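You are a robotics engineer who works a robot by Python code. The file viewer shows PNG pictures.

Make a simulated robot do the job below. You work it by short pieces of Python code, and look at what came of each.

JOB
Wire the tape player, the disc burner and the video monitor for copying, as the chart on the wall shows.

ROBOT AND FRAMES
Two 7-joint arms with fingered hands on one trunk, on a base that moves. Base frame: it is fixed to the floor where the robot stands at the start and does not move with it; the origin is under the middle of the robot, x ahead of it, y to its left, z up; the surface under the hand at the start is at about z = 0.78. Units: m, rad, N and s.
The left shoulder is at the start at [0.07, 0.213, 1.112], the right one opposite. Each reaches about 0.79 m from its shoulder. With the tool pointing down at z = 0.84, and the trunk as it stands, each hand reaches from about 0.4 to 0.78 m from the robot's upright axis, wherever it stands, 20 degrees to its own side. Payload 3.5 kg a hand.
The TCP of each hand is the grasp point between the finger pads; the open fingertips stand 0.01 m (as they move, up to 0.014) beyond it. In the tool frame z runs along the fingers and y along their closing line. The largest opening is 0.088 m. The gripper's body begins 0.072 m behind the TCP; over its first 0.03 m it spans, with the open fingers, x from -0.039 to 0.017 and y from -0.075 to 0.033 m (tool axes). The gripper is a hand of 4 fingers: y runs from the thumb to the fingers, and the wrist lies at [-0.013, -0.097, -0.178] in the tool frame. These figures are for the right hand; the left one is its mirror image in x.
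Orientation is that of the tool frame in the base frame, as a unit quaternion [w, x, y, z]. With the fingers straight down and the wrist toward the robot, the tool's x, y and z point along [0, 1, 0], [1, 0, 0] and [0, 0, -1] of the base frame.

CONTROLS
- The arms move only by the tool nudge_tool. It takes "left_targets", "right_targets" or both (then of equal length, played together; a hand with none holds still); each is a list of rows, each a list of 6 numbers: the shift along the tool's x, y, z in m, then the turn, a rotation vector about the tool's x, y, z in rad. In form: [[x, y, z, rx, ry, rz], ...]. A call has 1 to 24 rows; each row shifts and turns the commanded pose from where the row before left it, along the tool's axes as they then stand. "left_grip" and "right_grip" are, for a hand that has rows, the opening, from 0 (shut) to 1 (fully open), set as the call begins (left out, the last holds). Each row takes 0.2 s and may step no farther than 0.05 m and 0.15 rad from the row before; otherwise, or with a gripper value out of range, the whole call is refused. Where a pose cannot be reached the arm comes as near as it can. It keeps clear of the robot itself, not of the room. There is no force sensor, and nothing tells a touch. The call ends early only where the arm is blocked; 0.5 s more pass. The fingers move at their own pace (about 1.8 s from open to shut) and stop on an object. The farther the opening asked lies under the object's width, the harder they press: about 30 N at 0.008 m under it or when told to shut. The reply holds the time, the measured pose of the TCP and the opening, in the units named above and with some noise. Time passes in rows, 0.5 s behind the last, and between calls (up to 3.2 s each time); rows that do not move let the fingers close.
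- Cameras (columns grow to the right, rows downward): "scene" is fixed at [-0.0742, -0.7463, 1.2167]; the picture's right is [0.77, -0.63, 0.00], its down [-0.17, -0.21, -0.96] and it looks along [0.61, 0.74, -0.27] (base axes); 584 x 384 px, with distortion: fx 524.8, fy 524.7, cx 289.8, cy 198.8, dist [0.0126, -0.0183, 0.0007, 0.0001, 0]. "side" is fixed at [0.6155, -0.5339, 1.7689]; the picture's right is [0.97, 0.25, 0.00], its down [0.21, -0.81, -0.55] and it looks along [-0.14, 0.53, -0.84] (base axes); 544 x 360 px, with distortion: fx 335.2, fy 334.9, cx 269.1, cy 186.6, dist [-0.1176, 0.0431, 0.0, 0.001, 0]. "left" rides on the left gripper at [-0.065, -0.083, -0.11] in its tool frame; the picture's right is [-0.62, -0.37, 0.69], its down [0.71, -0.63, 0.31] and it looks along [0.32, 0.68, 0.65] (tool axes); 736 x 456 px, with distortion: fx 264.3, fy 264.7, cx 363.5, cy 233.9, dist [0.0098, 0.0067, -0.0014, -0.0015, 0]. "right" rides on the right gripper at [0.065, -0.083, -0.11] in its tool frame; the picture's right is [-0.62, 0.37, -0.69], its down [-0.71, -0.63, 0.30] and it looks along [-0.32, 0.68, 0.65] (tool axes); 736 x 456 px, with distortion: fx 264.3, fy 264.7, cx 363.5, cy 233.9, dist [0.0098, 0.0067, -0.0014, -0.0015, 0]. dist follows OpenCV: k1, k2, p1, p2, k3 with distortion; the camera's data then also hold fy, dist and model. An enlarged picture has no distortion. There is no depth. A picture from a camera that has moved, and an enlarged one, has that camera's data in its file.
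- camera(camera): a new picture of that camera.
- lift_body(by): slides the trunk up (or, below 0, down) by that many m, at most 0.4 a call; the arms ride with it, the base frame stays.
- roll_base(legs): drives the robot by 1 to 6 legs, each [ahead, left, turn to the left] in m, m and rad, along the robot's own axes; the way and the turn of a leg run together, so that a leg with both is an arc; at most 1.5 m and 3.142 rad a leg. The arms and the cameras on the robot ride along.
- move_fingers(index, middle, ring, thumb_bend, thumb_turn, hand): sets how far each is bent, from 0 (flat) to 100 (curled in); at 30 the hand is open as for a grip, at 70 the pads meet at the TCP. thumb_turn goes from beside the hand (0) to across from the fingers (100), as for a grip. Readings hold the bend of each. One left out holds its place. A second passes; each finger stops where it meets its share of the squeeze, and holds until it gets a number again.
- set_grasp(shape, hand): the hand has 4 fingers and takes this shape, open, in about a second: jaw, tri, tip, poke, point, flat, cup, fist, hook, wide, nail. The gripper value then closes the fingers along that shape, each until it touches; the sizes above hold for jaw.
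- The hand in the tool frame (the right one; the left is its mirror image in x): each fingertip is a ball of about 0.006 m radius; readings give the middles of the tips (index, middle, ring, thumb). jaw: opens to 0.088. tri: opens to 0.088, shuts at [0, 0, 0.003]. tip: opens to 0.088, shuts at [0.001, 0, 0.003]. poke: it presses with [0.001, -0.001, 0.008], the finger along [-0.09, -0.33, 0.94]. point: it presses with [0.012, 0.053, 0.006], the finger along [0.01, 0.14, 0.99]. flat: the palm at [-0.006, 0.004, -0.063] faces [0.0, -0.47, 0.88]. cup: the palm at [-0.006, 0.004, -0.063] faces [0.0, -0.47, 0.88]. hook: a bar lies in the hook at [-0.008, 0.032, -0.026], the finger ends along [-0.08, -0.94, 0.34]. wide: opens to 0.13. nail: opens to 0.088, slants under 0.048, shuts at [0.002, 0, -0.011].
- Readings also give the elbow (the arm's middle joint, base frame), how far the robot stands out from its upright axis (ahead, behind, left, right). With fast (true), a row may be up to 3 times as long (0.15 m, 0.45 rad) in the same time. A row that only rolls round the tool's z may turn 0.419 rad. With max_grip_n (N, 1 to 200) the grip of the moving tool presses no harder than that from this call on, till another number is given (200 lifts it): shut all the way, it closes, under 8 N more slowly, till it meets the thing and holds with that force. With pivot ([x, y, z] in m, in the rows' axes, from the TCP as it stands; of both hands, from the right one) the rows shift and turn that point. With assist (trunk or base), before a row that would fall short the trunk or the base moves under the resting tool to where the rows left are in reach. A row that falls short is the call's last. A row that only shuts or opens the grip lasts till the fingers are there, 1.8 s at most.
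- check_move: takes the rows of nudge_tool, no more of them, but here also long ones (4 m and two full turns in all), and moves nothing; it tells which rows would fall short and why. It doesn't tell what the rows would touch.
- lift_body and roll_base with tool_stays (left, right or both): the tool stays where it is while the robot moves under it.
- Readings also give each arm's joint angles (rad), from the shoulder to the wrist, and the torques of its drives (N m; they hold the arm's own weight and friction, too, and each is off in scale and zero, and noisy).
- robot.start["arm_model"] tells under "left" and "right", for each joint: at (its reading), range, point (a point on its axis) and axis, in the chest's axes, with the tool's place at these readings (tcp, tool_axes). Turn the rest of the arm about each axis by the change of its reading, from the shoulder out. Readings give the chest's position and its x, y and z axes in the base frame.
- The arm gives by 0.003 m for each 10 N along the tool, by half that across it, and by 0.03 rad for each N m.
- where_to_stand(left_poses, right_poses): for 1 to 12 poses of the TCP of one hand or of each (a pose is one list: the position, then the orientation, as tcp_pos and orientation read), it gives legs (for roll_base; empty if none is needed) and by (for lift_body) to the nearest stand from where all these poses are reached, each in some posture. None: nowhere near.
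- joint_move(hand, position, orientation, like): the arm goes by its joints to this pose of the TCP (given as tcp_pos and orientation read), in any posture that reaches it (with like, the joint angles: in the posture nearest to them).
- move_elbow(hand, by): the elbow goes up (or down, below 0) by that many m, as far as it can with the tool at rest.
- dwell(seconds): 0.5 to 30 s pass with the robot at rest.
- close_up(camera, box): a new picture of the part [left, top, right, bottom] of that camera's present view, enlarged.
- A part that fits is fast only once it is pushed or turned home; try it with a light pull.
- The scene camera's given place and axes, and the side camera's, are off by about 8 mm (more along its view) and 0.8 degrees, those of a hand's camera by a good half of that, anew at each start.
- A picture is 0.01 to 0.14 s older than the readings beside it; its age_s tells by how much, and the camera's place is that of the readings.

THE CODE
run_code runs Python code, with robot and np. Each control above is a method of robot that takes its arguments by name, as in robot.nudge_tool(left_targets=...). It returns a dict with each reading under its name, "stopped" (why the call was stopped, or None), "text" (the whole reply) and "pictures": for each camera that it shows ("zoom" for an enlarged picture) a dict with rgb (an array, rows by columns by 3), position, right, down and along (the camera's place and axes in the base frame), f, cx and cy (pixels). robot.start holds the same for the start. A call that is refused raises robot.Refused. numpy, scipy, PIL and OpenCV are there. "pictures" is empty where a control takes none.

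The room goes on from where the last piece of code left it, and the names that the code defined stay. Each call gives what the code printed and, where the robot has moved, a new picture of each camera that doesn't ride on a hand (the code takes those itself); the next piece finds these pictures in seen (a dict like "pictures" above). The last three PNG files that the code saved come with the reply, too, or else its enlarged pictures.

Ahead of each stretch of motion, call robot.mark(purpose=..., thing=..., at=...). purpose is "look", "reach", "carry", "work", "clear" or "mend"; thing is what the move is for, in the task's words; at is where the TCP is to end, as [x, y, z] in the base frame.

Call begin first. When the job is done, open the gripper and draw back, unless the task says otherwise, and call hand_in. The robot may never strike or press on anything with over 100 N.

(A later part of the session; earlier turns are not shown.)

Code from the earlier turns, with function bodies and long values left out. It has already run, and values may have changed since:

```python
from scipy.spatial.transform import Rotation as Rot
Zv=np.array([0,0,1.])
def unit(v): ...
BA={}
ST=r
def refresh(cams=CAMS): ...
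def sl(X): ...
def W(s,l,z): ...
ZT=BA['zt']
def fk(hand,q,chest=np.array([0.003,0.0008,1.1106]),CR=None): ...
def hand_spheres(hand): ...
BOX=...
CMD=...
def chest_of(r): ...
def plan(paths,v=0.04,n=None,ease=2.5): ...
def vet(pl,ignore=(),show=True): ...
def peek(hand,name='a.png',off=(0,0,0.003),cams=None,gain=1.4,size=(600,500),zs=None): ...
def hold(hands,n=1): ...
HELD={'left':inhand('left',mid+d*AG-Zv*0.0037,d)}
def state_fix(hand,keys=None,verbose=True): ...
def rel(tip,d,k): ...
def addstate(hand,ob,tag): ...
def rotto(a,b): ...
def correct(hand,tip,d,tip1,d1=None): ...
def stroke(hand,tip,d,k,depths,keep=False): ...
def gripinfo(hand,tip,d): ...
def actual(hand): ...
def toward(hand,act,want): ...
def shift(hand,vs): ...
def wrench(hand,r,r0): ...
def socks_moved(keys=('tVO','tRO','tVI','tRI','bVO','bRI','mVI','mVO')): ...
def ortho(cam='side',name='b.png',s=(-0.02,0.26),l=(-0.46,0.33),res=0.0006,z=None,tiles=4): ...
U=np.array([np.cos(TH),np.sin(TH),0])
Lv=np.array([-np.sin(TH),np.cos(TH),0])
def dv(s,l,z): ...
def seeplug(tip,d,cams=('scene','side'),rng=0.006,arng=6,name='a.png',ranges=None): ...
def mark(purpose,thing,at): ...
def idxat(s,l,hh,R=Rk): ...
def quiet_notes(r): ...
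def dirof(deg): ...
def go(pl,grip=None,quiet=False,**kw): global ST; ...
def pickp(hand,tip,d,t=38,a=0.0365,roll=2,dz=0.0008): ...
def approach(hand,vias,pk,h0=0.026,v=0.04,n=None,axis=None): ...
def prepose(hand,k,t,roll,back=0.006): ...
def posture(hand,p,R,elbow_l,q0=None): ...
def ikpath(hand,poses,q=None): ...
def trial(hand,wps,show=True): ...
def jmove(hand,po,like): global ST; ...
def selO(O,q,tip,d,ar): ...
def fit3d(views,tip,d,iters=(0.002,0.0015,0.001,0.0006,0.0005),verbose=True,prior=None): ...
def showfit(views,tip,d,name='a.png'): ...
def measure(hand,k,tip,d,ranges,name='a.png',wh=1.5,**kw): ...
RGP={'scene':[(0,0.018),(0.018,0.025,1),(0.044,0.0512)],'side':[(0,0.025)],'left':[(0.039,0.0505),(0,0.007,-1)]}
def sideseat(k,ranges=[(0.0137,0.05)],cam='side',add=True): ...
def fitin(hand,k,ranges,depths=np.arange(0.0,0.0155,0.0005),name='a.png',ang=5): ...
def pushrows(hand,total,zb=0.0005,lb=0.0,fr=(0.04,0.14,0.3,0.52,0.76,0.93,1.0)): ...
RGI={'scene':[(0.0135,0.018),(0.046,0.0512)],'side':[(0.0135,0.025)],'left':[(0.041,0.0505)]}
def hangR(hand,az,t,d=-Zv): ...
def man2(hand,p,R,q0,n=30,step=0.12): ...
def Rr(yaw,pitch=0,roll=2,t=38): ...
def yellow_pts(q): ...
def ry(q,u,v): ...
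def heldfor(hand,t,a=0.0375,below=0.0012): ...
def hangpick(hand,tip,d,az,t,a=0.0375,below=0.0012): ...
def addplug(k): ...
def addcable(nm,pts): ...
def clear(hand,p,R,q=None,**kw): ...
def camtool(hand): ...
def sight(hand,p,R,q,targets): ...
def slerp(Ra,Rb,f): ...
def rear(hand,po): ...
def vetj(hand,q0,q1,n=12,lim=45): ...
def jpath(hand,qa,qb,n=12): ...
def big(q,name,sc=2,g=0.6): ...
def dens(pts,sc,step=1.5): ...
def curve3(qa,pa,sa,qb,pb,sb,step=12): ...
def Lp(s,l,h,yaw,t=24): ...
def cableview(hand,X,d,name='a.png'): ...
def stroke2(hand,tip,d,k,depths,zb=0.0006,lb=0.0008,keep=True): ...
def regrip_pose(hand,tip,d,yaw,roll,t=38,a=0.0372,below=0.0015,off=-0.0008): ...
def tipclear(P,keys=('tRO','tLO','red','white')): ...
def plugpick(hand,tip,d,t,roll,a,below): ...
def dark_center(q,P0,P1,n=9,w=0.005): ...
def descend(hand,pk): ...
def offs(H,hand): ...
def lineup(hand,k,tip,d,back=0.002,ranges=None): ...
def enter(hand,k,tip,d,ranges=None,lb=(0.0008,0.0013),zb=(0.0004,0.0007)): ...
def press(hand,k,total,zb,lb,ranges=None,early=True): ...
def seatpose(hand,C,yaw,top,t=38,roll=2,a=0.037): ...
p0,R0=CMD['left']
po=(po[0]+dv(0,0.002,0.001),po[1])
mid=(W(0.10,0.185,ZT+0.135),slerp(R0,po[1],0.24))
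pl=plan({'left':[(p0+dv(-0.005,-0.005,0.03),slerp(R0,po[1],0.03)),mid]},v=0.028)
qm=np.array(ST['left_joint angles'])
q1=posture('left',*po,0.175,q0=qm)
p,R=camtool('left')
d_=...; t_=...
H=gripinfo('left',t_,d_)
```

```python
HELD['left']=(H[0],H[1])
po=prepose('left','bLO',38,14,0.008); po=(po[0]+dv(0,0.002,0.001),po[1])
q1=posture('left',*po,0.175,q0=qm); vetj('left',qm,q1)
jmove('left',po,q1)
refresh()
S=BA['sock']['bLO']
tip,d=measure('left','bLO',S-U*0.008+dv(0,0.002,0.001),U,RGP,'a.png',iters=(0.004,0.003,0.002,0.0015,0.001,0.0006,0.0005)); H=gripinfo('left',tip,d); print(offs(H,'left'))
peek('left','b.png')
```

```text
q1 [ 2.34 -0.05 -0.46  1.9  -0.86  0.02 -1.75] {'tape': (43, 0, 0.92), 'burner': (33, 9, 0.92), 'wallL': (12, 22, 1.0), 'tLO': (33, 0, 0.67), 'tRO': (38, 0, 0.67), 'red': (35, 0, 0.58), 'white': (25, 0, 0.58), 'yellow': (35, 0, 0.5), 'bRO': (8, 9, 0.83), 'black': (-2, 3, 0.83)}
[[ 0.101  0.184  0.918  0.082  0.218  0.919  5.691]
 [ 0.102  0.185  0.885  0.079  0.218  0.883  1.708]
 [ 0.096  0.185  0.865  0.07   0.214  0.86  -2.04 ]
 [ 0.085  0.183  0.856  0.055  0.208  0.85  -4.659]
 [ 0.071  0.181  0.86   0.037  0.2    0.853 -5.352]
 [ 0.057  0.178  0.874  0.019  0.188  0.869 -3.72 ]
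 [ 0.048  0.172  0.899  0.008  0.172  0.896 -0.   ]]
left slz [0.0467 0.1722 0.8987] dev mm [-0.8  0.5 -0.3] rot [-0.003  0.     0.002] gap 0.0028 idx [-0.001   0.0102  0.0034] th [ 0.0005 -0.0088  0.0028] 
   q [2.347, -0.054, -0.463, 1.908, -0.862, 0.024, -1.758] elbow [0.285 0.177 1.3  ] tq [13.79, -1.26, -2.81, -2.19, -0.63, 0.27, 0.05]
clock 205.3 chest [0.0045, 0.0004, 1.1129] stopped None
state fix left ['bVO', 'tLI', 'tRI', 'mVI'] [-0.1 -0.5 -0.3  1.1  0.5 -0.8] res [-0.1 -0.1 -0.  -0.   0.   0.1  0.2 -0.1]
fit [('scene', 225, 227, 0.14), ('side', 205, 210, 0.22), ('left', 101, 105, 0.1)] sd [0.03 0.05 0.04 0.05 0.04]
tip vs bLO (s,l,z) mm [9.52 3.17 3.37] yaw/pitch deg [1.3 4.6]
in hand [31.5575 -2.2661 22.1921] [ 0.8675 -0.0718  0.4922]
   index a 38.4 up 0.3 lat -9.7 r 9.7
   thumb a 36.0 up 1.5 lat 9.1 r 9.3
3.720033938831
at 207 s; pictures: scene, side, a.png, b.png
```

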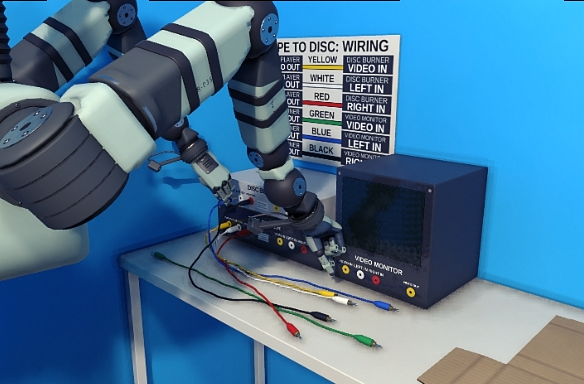

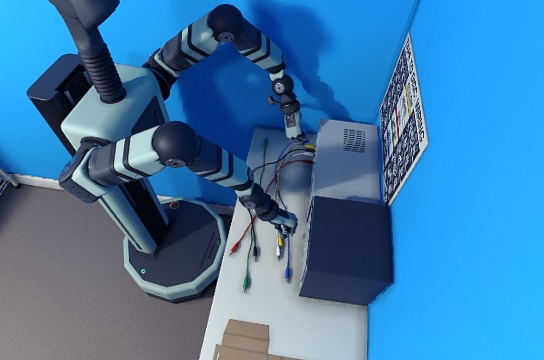

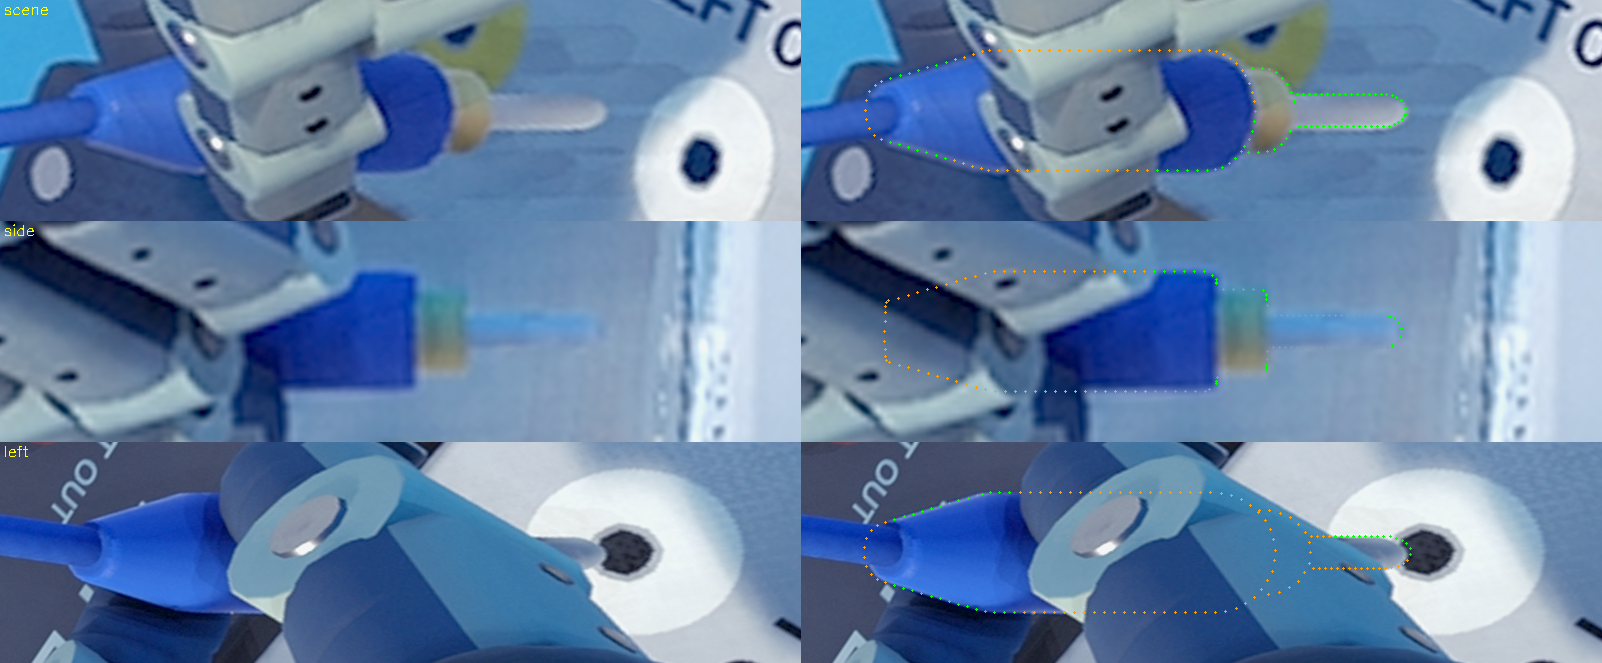

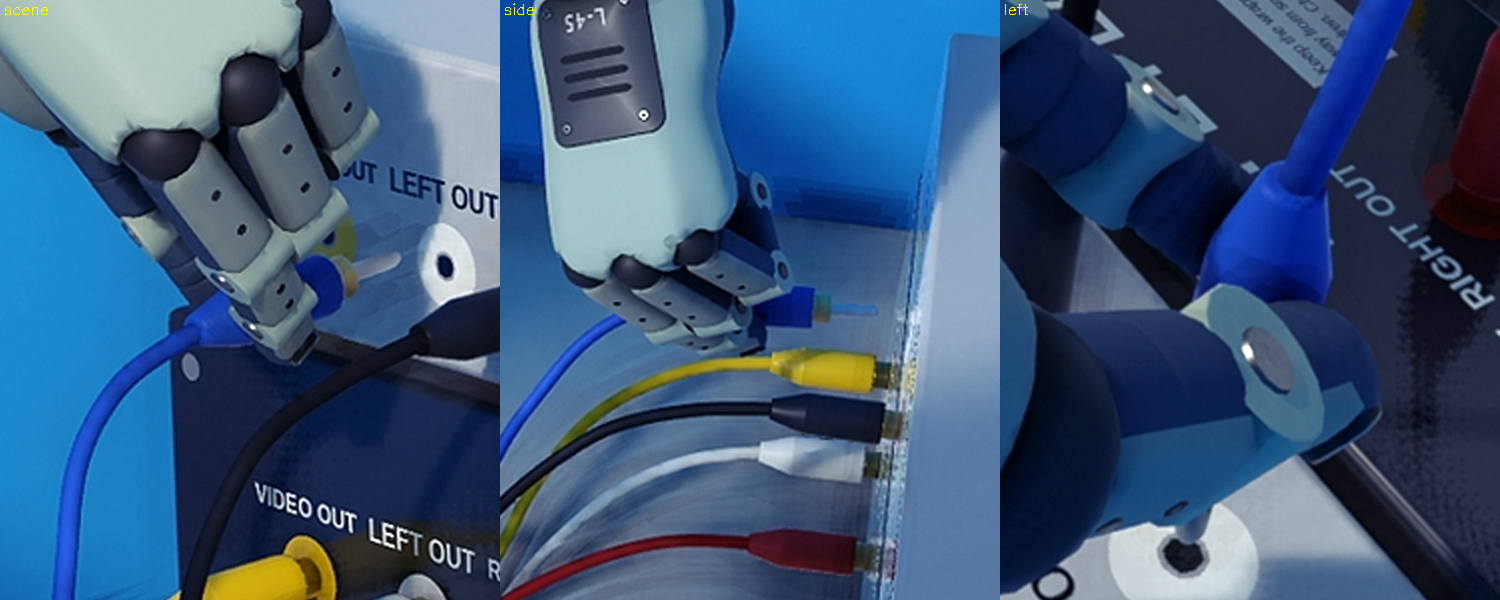

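```python
mark('work','blue cable plug into disc burner LEFT OUT',correct('left',tip,d,S+U*0.0137)[0])
tip,d=lineup('left','bLO',tip,d); H=gripinfo('left',tip,d); print(offs(H,'left'))
p,R=CMD['left']; print({k:c for k,c in clear('left',p+U*0.02,R,np.array(ST['left_joint angles']),chest=chest_of(ST)).items() if c[0]<30})
```

```text
state fix left ['bVO', 'tLI', 'mVI'] [-0.6  0.5 -0.1  0.3  0.7 -0.8] res [ 0.1  0.1  0.  -0.1  0.  -0.1]
fit [('scene', 150, 225, 0.26), ('side', 133, 249, 0.17), ('left', 76, 103, 0.13)] sd [0.03 0.06 0.05 0.05 0.04]
tip vs bLO (s,l,z) mm [2.22 0.17 0.28] yaw/pitch deg [-0.1  0. ]
in hand [30.9778 -1.835  22.8727] [ 0.8655 -0.0694  0.496 ]
   index a 38.2 up 1.0 lat -9.4 r 9.5
   thumb a 36.6 up 1.0 lat 10.5 r 10.6
4.430367598888454
{'tape': (23, 0), 'burner': (5, 9), 'wallL': (11, 22), 'bRO': (1, 2), 'black': (7, 3)}
at 209 s; pictures: scene, side, a.png
```

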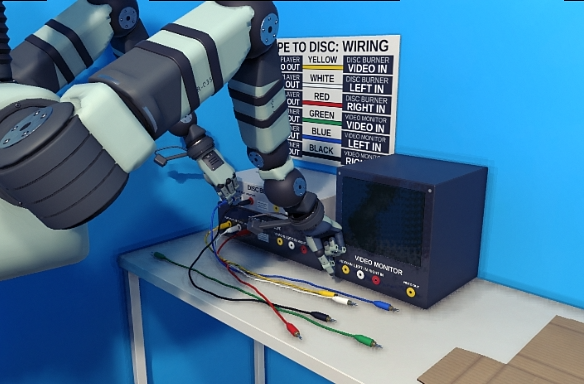

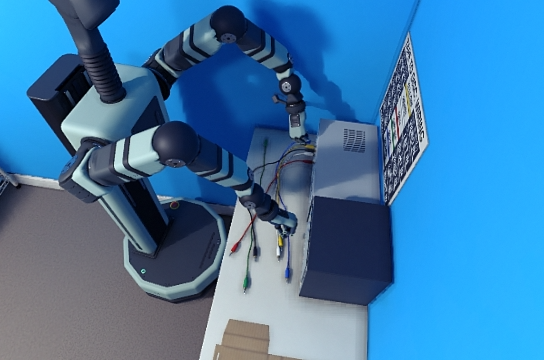

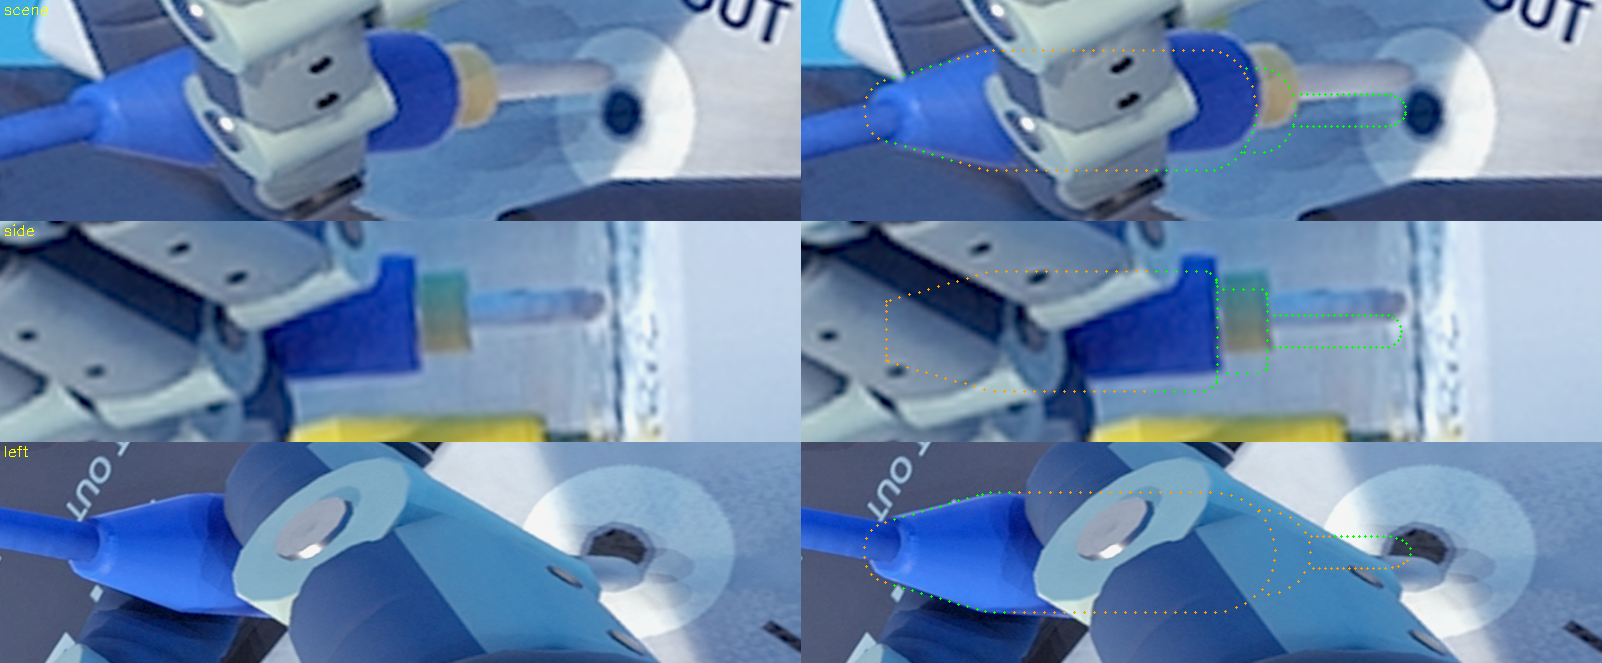

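```python
def dT_now(): return robot.camera(camera='scene').get('clock')
refresh()
t0_=S-U*0.002+dv(0,0.0018,0.003); d0_=unit(U+Lv*0.05+Zv*0.08)
tip,d=measure('left','bLO',t0_,d0_,RGP,'a.png',iters=(0.003,0.002,0.0015,0.001,0.0006,0.0005)); H=gripinfo('left',tip,d); print(offs(H,'left'))
print(ST['clock'],dT_now())
```

```text
state fix left ['bVO', 'tLI', 'mVI'] [-0.6  0.5 -0.1  0.3  0.7 -0.8] res [ 0.1  0.1 -0.  -0.1  0.  -0.1]
fit [('scene', 224, 228, 0.15), ('side', 206, 209, 0.14), ('left', 95, 101, 0.07)] sd [0.03 0.04 0.03 0.04 0.04]
tip vs bLO (s,l,z) mm [2.28 0.55 4.  ] yaw/pitch deg [0.1 4.6]
in hand [32.6082 -3.0806 19.7404] [ 0.8998 -0.0916  0.4266]
   index a 38.4 up 0.4 lat -9.8 r 9.8
   thumb a 36.5 up 0.3 lat 10.1 r 10.1
3.852035673866617
207.3 None
at 209 s; pictures: a.png
```

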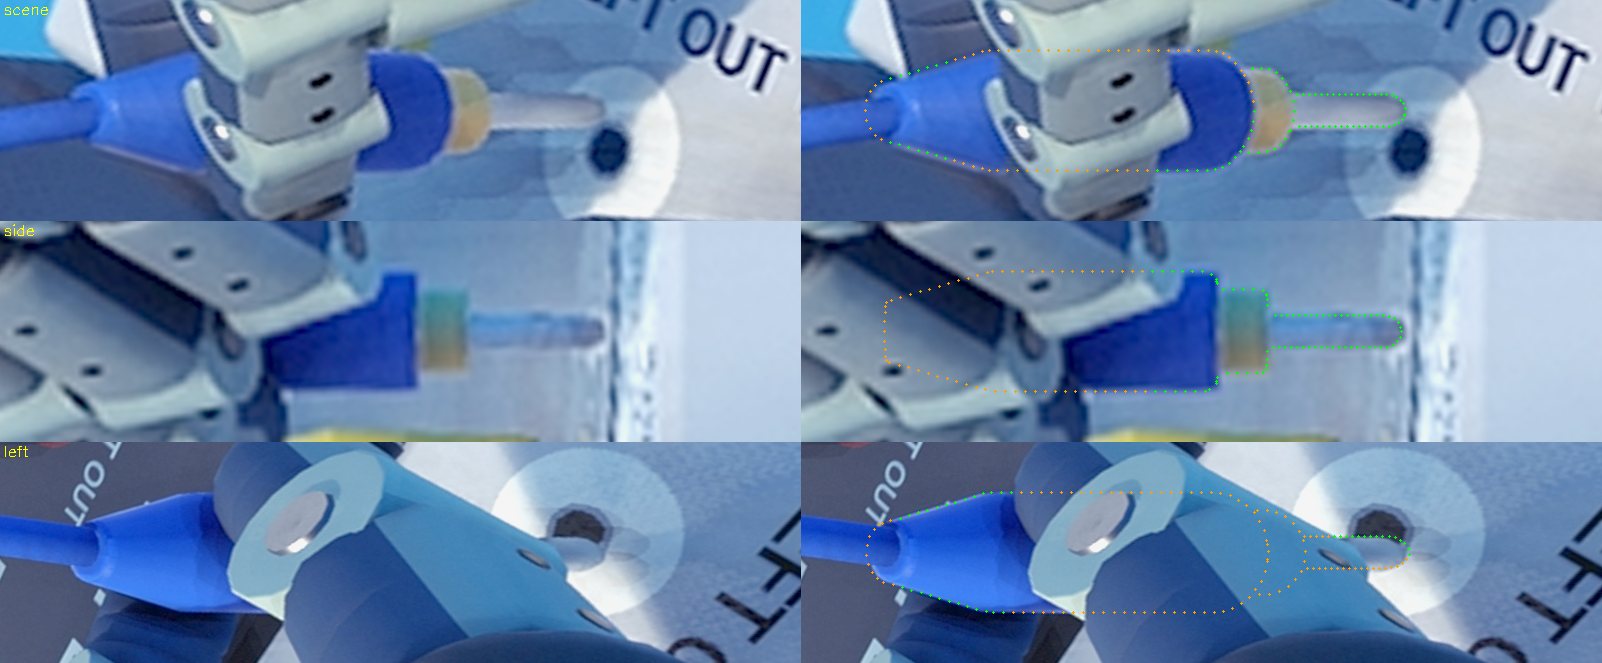

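```python
def stroke3(hand,tip,d,k,rows,zb=0.0004,lb=0.0008):
    """rows: (depth, share of the cant taken out)"""
    S=BA['sock'][k]; sg=1 if hand=='left' else -1
    return {hand:[correct(hand,tip,d,S+U*x+(Zv*zb+Lv*lb*sg)*np.clip((x-0.002)/0.008,0,1),unit(d*(1-f)+U*f)) for x,f in rows]}
pl=stroke3('left',tip,d,'bLO',[(-0.002,0),(-0.0012,0)])
p0,R0=CMD['left']; pl['left'][0]=(p0+(pl['left'][0][0]-p0)*0.65,R0)
go(pl,quiet=True); refresh()
tip,d=measure('left','bLO',S-U*0.0012,d,RGP,'a.png',iters=(0.002,0.0015,0.001,0.0006,0.0005)); H=gripinfo('left',tip,d); print(offs(H,'left'))
```

```text
state fix left ['bVO', 'tLI', 'mVI'] [ 0.1  1.9  1.3  0.3 -0.4 -0.1] res [-0.   0.3 -0.  -0.1  0.  -0.1]
fit [('scene', 222, 227, 0.12), ('side', 204, 210, 0.26), ('left', 101, 104, 0.06)] sd [0.03 0.03 0.03 0.03 0.03]
tip vs bLO (s,l,z) mm [ 0.64 -1.74  0.44] yaw/pitch deg [-2.2  5.1]
in hand [33.5906 -2.2367 18.7042] [ 0.9101 -0.0538  0.4108]
   index a 37.1 up -1.2 lat -10.9 r 10.9
   thumb a 38.1 up -0.1 lat 10.0 r 10.0
3.222691951805504
at 210 s; pictures: scene, side, a.png
```

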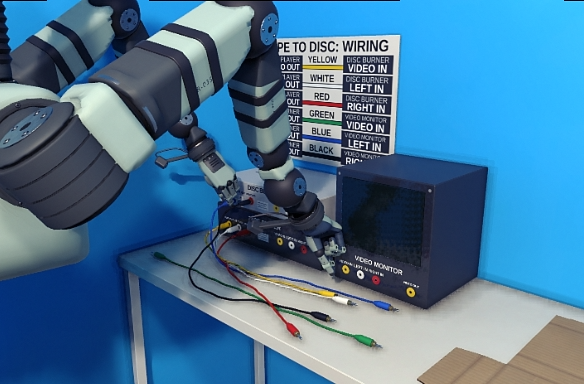

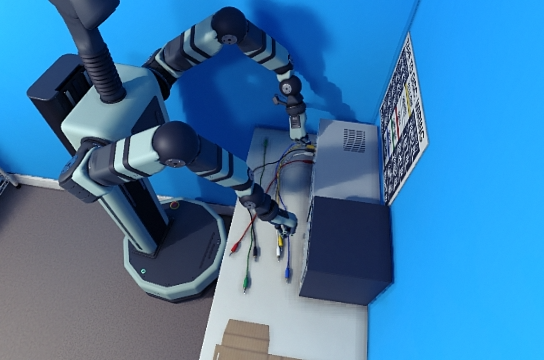

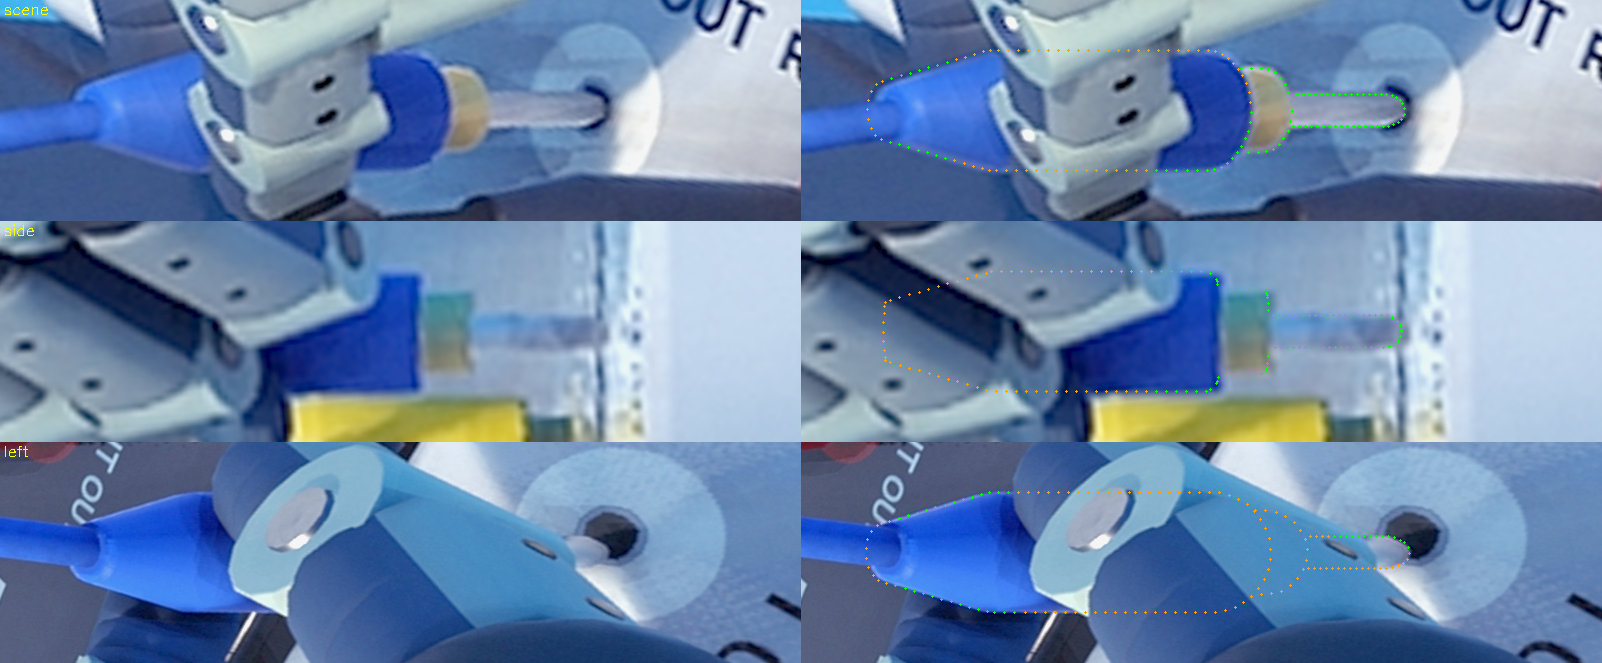

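```python
r_free=ST
pl=stroke3('left',tip,d,'bLO',[(-0.0008,0),(0.0005,0),(0.003,0.3),(0.006,0.8),(0.0085,1),(0.0095,1)])
go(pl); print(wrench('left',ST,r_free)); refresh()
tip,d=fitin('left','bLO',RGI,ang=7); H=gripinfo('left',tip,d); print(offs(H,'left'))
```

```text
left slz [0.0286 0.1699 0.8977] dev mm [ 0.1  0.1 -0.4] rot [ 0.005  0.002 -0.002] gap 0.0038 idx [-0.0048  0.0101  0.0033] th [-0.0014 -0.0088  0.0034] 
   q [2.288, -0.019, -0.433, 1.667, -0.85, -0.237, -1.541] elbow [0.272 0.182 1.284] tq [15.07, -1.5, -1.79, -2.29, -1.15, 0.13, -0.01]
clock 211.7 chest [0.0036, 0.001, 1.1117] stopped None
[-1.6  1.3 -1.1]
bLO depth 7.2 mm yaw -1.2 pitch 1.0 score 4.19
in hand [31.8343 -0.9726 17.6169] [ 0.921  -0.0425  0.3873]
   index a 39.8 up -1.0 lat -9.4 r 9.4
   thumb a 35.8 up 0.2 lat 9.4 r 9.4
3.89652125327432
at 212 s; pictures: scene, side, a.png
```

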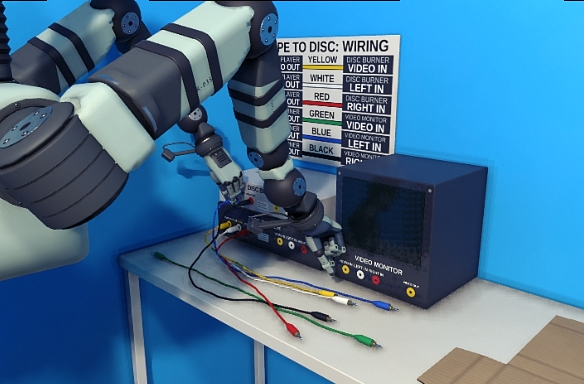

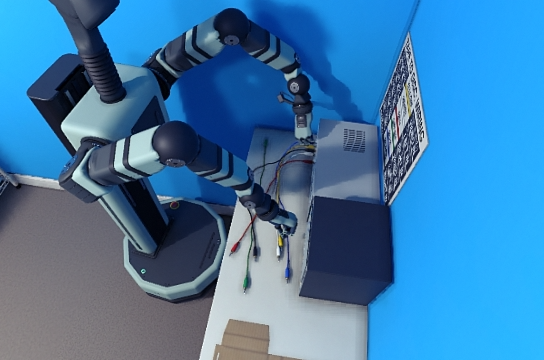

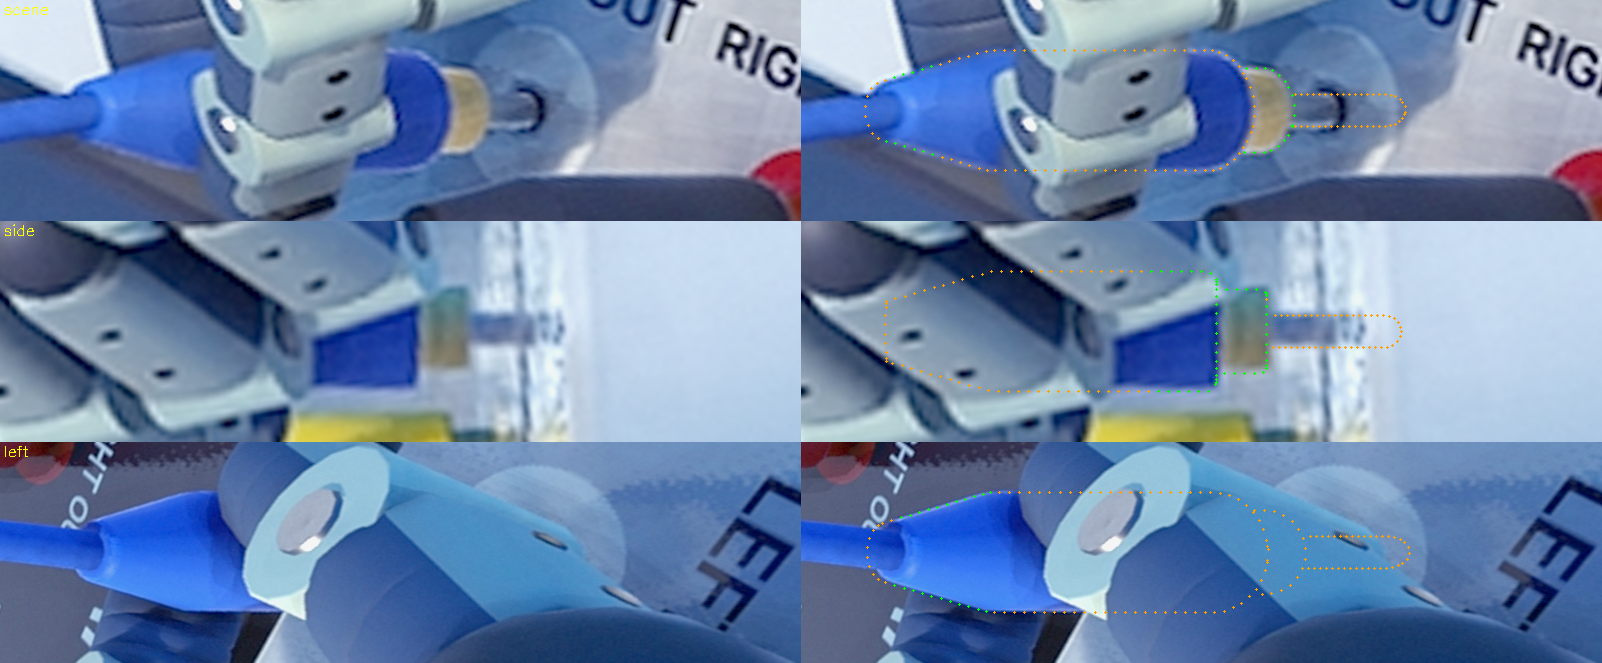

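```python
p,R=CMD['left']
for x in (0,0.008,0.016): print({k:c for k,c in clear('left',p+U*x,R,np.array(ST['left_joint angles']),chest=chest_of(ST)).items() if c[0]<30})
print(BOX); print(hand_spheres('left')[0].round(3),hand_spheres('left')[1])
peek('left','b.png')
```

```text
{'tape': (29, 0), 'burner': (9, 9), 'wallL': (12, 22), 'bRO': (3, 2), 'black': (5, 2)}
{'tape': (23, 0), 'burner': (1, 9), 'wallL': (12, 22), 'bRO': (1, 2), 'black': (8, 3)}
{'tape': (19, 0), 'burner': (-7, 9), 'wallL': (12, 22), 'bRO': (1, 2), 'black': (10, 3)}
{'tape': ((-0.2, 0), (-0.081, 0.26), (np.float64(0.7777812370781669), 0.868)), 'burner': ((-0.2, 0), (-0.071, 0.25), (0.868, 0.935)), 'monitor': ((-0.205, 0), (-0.329, -0.116), (np.float64(0.7777812370781669), 1.01)), 'wallL': ((-1, 2), (0.32, 1), (0, 3)), 'wallB': ((-1, -0.208), (-2, 2), (0, 3)), 'table': ((-0.21, 0.245), (-2, 0.316), (np.float64(0.7377812370781669), np.float64(0.7777812370781669)))}
[[-0.     0.016  0.005]
 [-0.    -0.016  0.005]
 [-0.002  0.022 -0.011]
 [-0.004  0.033 -0.026]
 [-0.009  0.028 -0.068]
 [-0.006  0.031 -0.047]
 [-0.    -0.022 -0.012]
 [-0.    -0.026 -0.042]
 [-0.002 -0.025 -0.07 ]
 [ 0.026  0.022 -0.03 ]
 [ 0.024 -0.001 -0.032]
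 [ 0.01   0.026 -0.025]
 [ 0.009  0.005 -0.021]
 [ 0.029  0.022 -0.069]
 [ 0.01   0.024 -0.072]
 [-0.003  0.003 -0.085]
 [ 0.023  0.003 -0.085]
 [ 0.013 -0.025 -0.098]
 [ 0.013 -0.052 -0.118]
 [ 0.013 -0.097 -0.178]
 [-0.066 -0.093 -0.123]
 [-0.04  -0.078 -0.128]] [0.006  0.006  0.0075 0.0075 0.01   0.007  0.008  0.009  0.016  0.009  0.008  0.008  0.008  0.011  0.011  0.017  0.017  0.03   0.04   0.043  0.023  0.012 ]
at 212 s; pictures: b.png
```

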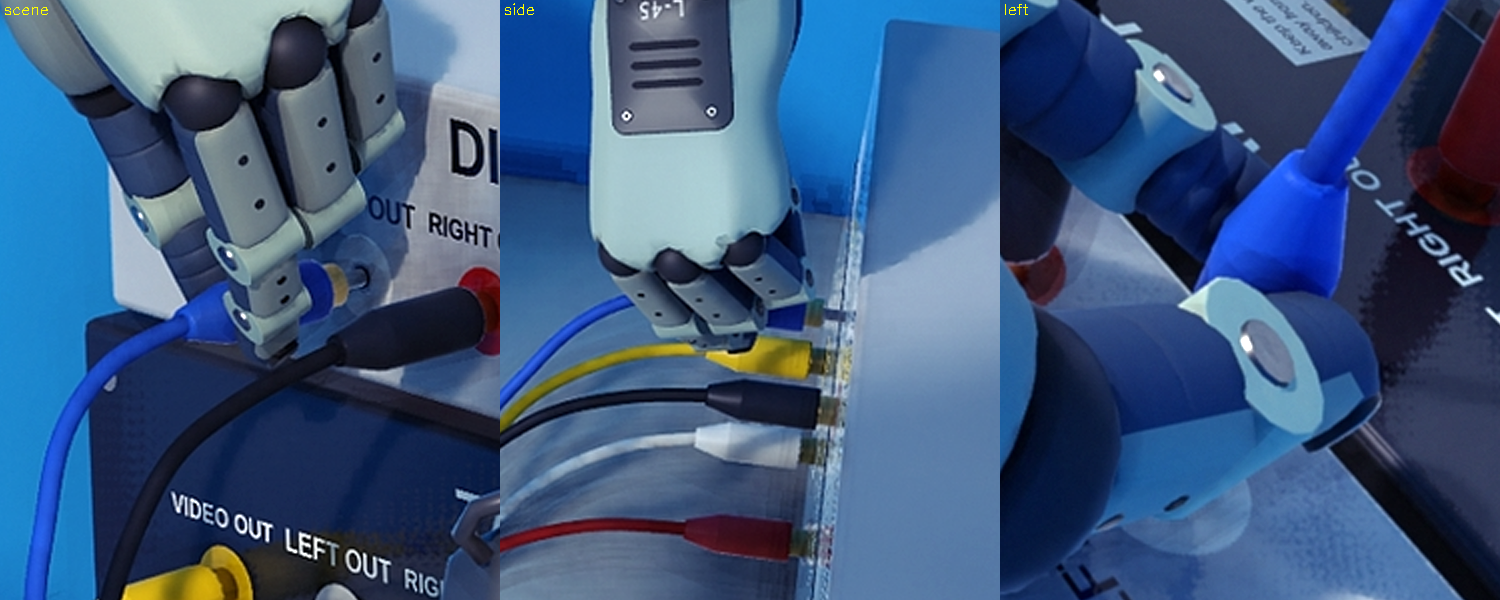

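```python
ds=unit(U+Zv*np.tan(np.radians(3.5))+Lv*np.tan(np.radians(-0.5))); ts=S+U*0.0035+ds*0.0037
tg=regrip_pose('left',ts,ds,0.0,14,t=37,a=0.0372,below=0.002)
p0,R0=CMD['left']; print(sl(p0),sl(tg[0]),np.degrees(Rot.from_matrix(R0.T@tg[1]).as_rotvec()))
pl={'left':[(p0+(tg[0]-p0)*w,slerp(R0,tg[1],f)) for w,f in ((0.1,0.1),(0.3,0.38),(0.55,0.72),(0.85,0.95),(1,1))]}
vet(pl)
```

```text
[0.0285 0.1699 0.8981] [0.031  0.169  0.8926] [ 2.1245 12.9173 -2.6825]
left 5 rows; ikerr 0.0001 q [ 2.3  -0.05 -0.44  1.87 -0.83  0.11 -1.75] {'tape': (27, 0, 2), 'burner': (10, 9, 0), 'wallL': (13, 22, 0), 'bRO': (1, 2, 3), 'black': (0, 3, 4)} | ['every row is in reach']
at 212 s; pictures: scene, side, 3456_zoom.png, 3457_zoom.png, 3458_zoom.png
```

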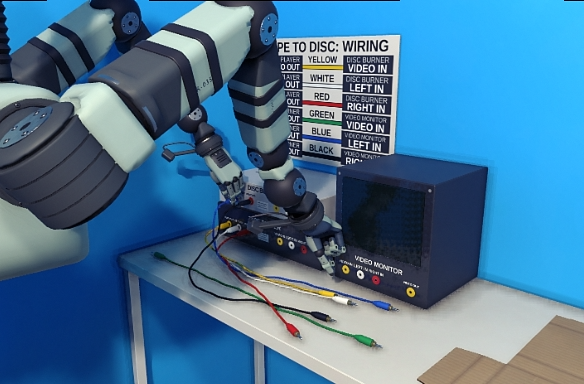

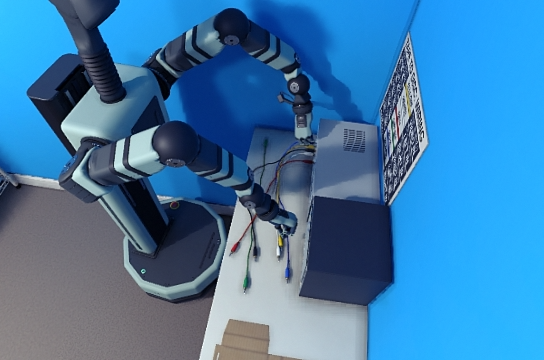

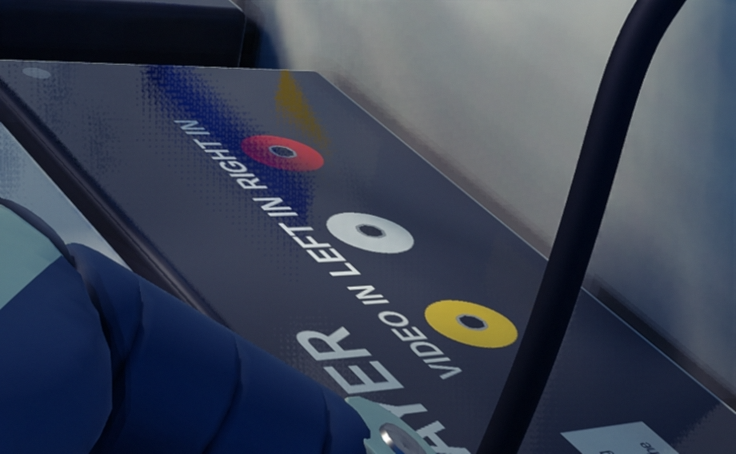

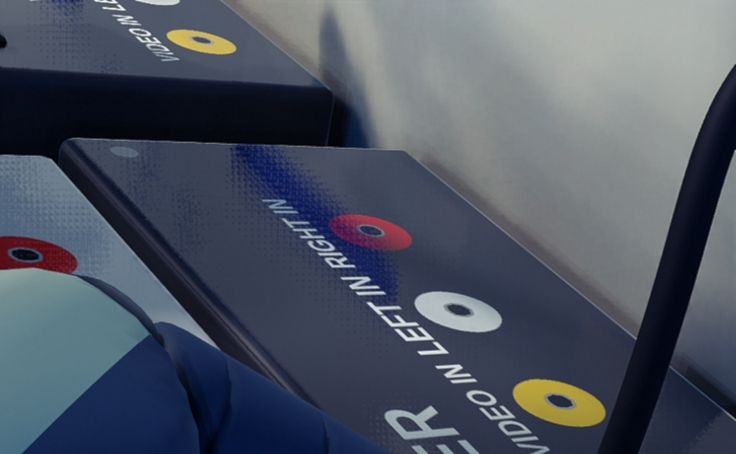

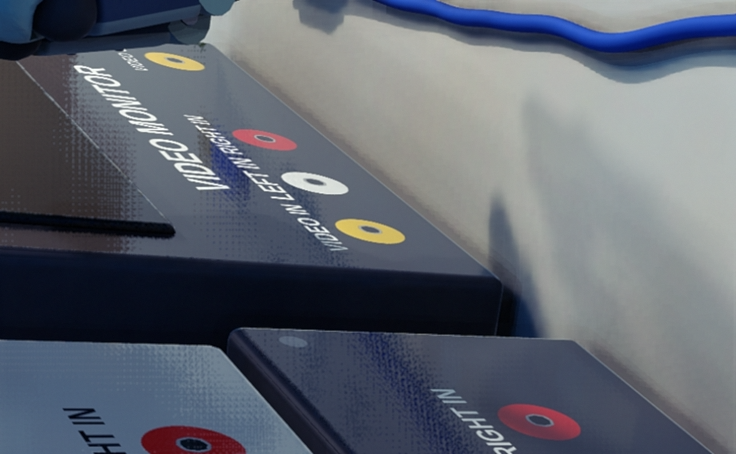

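```python
tg=(tg[0]+U*0.0012,tg[1])
pl={'left':[(p0+(tg[0]-p0)*w,slerp(R0,tg[1],f)) for w,f in ((0.05,0.08),(0.3,0.38),(0.55,0.72),(0.85,0.95),(1,1))]}
go(pl,grip={'left':0.0},max_grip_n=4); print(wrench('left',ST,r_free)); refresh()
tip,d=fitin('left','bLO',RGI,ang=9); H=gripinfo('left',tip,d); print(offs(H,'left'))
```

```text
left slz [0.0296 0.17   0.8936] dev mm [-0.2  1.   1. ] rot [-0.002  0.006  0.001] gap 0.0044 idx [-0.0011  0.0105  0.0041] th [-0.0004 -0.0106  0.0031] 
   q [2.313, -0.052, -0.442, 1.874, -0.836, 0.098, -1.754] elbow [0.276 0.178 1.294] tq [14.02, -0.89, -2.73, -2.02, -0.45, 0.5, -0.07]
clock 213.3 chest [0.0032, 0.0008, 1.1117] stopped None
[ 1.6 -0.   1.9]
bLO depth 7.7 mm yaw 1.0 pitch 5.2 score 4.37
in hand [31.4032 -1.3174 22.5621] [ 0.8463 -0.0382  0.5313]
   index a 37.8 up -1.6 lat -10.4 r 10.5
   thumb a 36.9 up -0.4 lat 10.7 r 10.7
2.411841185506067
at 213 s; pictures: scene, side, a.png
```

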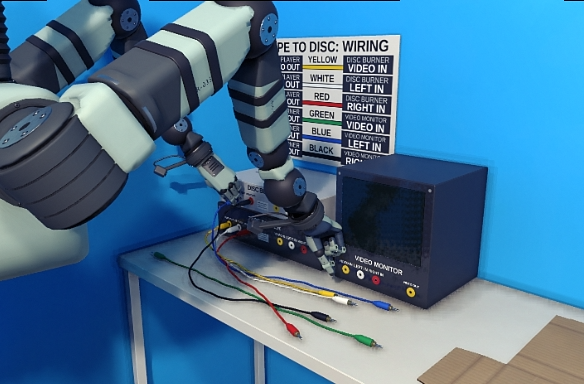

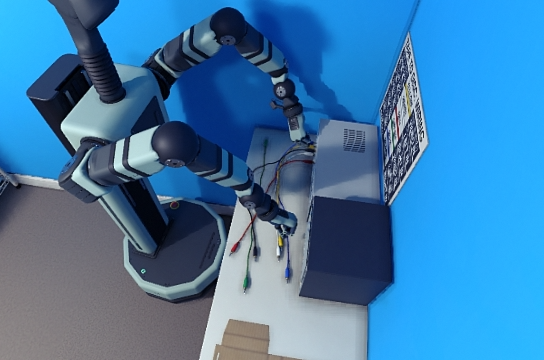

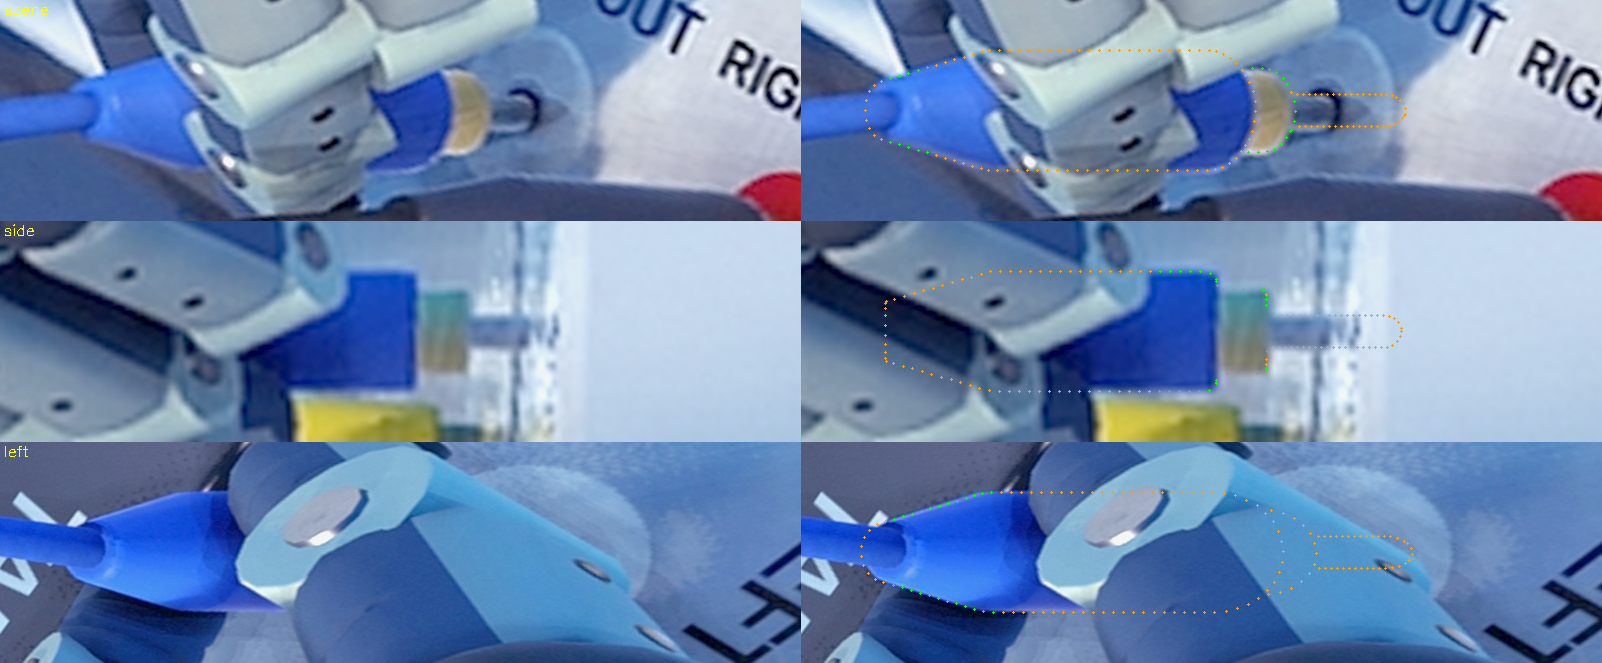

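```python
b=Lv*0.0017+Zv*0.0040
go(shift('left',[b*0.1,b*0.45,b*0.85+U*0.001,b+U*0.002]),grip={'left':0.0},max_grip_n=30); print(wrench('left',ST,r_free))
refresh(); tip,d=fitin('left','bLO',RGI,ang=7); H=gripinfo('left',tip,d); print('offset %.1f'%offs(H,'left'))
p,R=CMD['left']
for x in (0,0.012): print({k:c for k,c in clear('left',p+U*x,R,np.array(ST['left_joint angles']),chest=chest_of(ST)).items() if c[0]<30})
```

```text
left slz [0.0295 0.1699 0.8957] dev mm [ 1.7 -0.8 -0.9] rot [-0.001  0.01  -0.001] gap 0.003 idx [-0.0011  0.0105  0.0041] th [-0.0015 -0.0076  0.0019] 
   q [2.314, -0.049, -0.445, 1.869, -0.84, 0.086, -1.752] elbow [0.279 0.176 1.291] tq [15.4, -0.86, -3.23, -3.42, -0.38, 1.05, -0.1]
clock 214.7 chest [0.0034, 0.0008, 1.1117] stopped None
[ 3.6 -0.6 -0.2]
bLO depth 7.7 mm yaw -0.2 pitch 3.2 score 4.47
in hand [30.1596  0.4377 22.9517] [ 0.8337 -0.0112  0.5521]
   index a 36.6 up -1.5 lat -9.7 r 9.8
   thumb a 37.9 up 0.1 lat 8.5 r 8.5
offset 2.5
{'tape': (26, 0), 'burner': (16, 9), 'wallL': (14, 22), 'bRO': (3, 2), 'black': (3, 3)}
{'tape': (18, 0), 'burner': (4, 9), 'wallL': (14, 22), 'bRO': (0, 3), 'black': (3, 3)}
at 215 s; pictures: scene, side, a.png
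```

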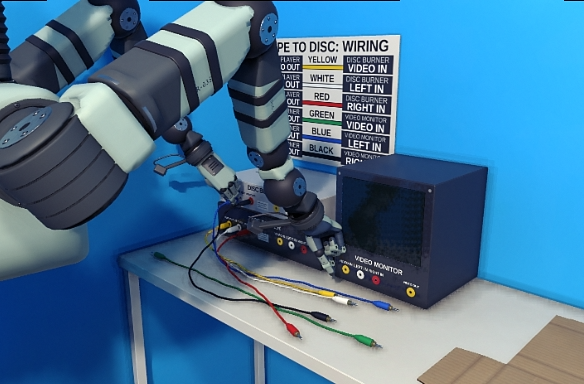

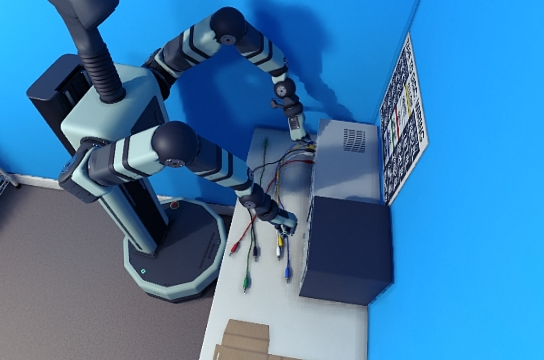

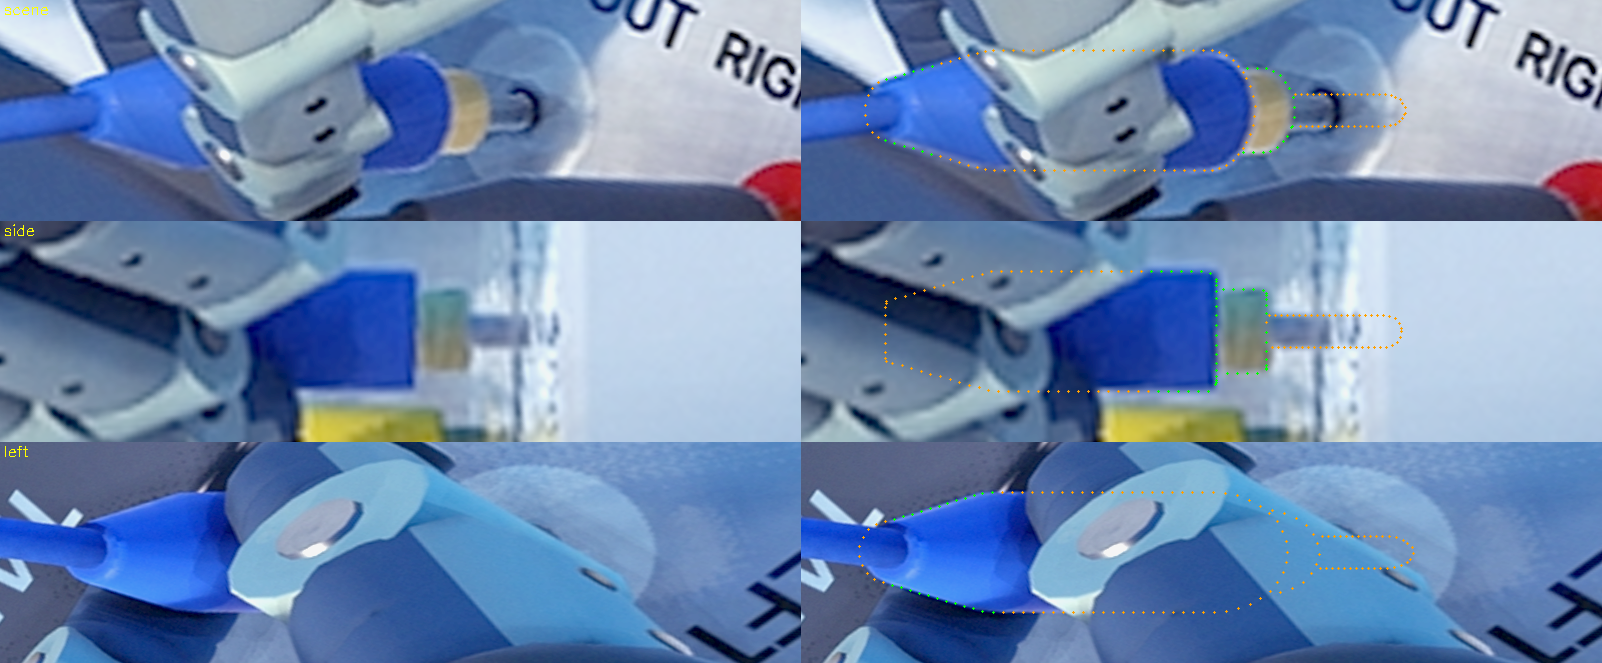

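```python
tip,d=press('left','bLO',0.009,0.003,0.0008)
```

```text
left slz [0.0234 0.1701 0.8978] dev mm [ 4.7 -1.5 -1.8] rot [-0.002  0.017 -0.006] gap 0.0031 idx [-0.0004  0.0093  0.0049] th [-0.0021 -0.0084  0.0013] 
   q [2.307, -0.042, -0.445, 1.826, -0.838, 0.051, -1.728] elbow [0.278 0.179 1.292] tq [17.71, -0.49, -3.82, -6.32, -0.09, 2.31, -0.25]
clock 216.0 chest [0.0017, 0.0006, 1.1108] stopped None
force [ 9.7 -1.1 -2.4]
bLO depth 15.2 mm yaw 0.2 pitch -3.0 score 3.27
in hand [28.3063 -1.2544 24.0021] [0.7716 0.0073 0.6361]
   index a 34.2 up -3.5 lat -10.8 r 11.4
   thumb a 38.0 up -1.8 lat 6.9 r 7.1
offset 0.5
at 216 s; pictures: scene, side, a.png
```

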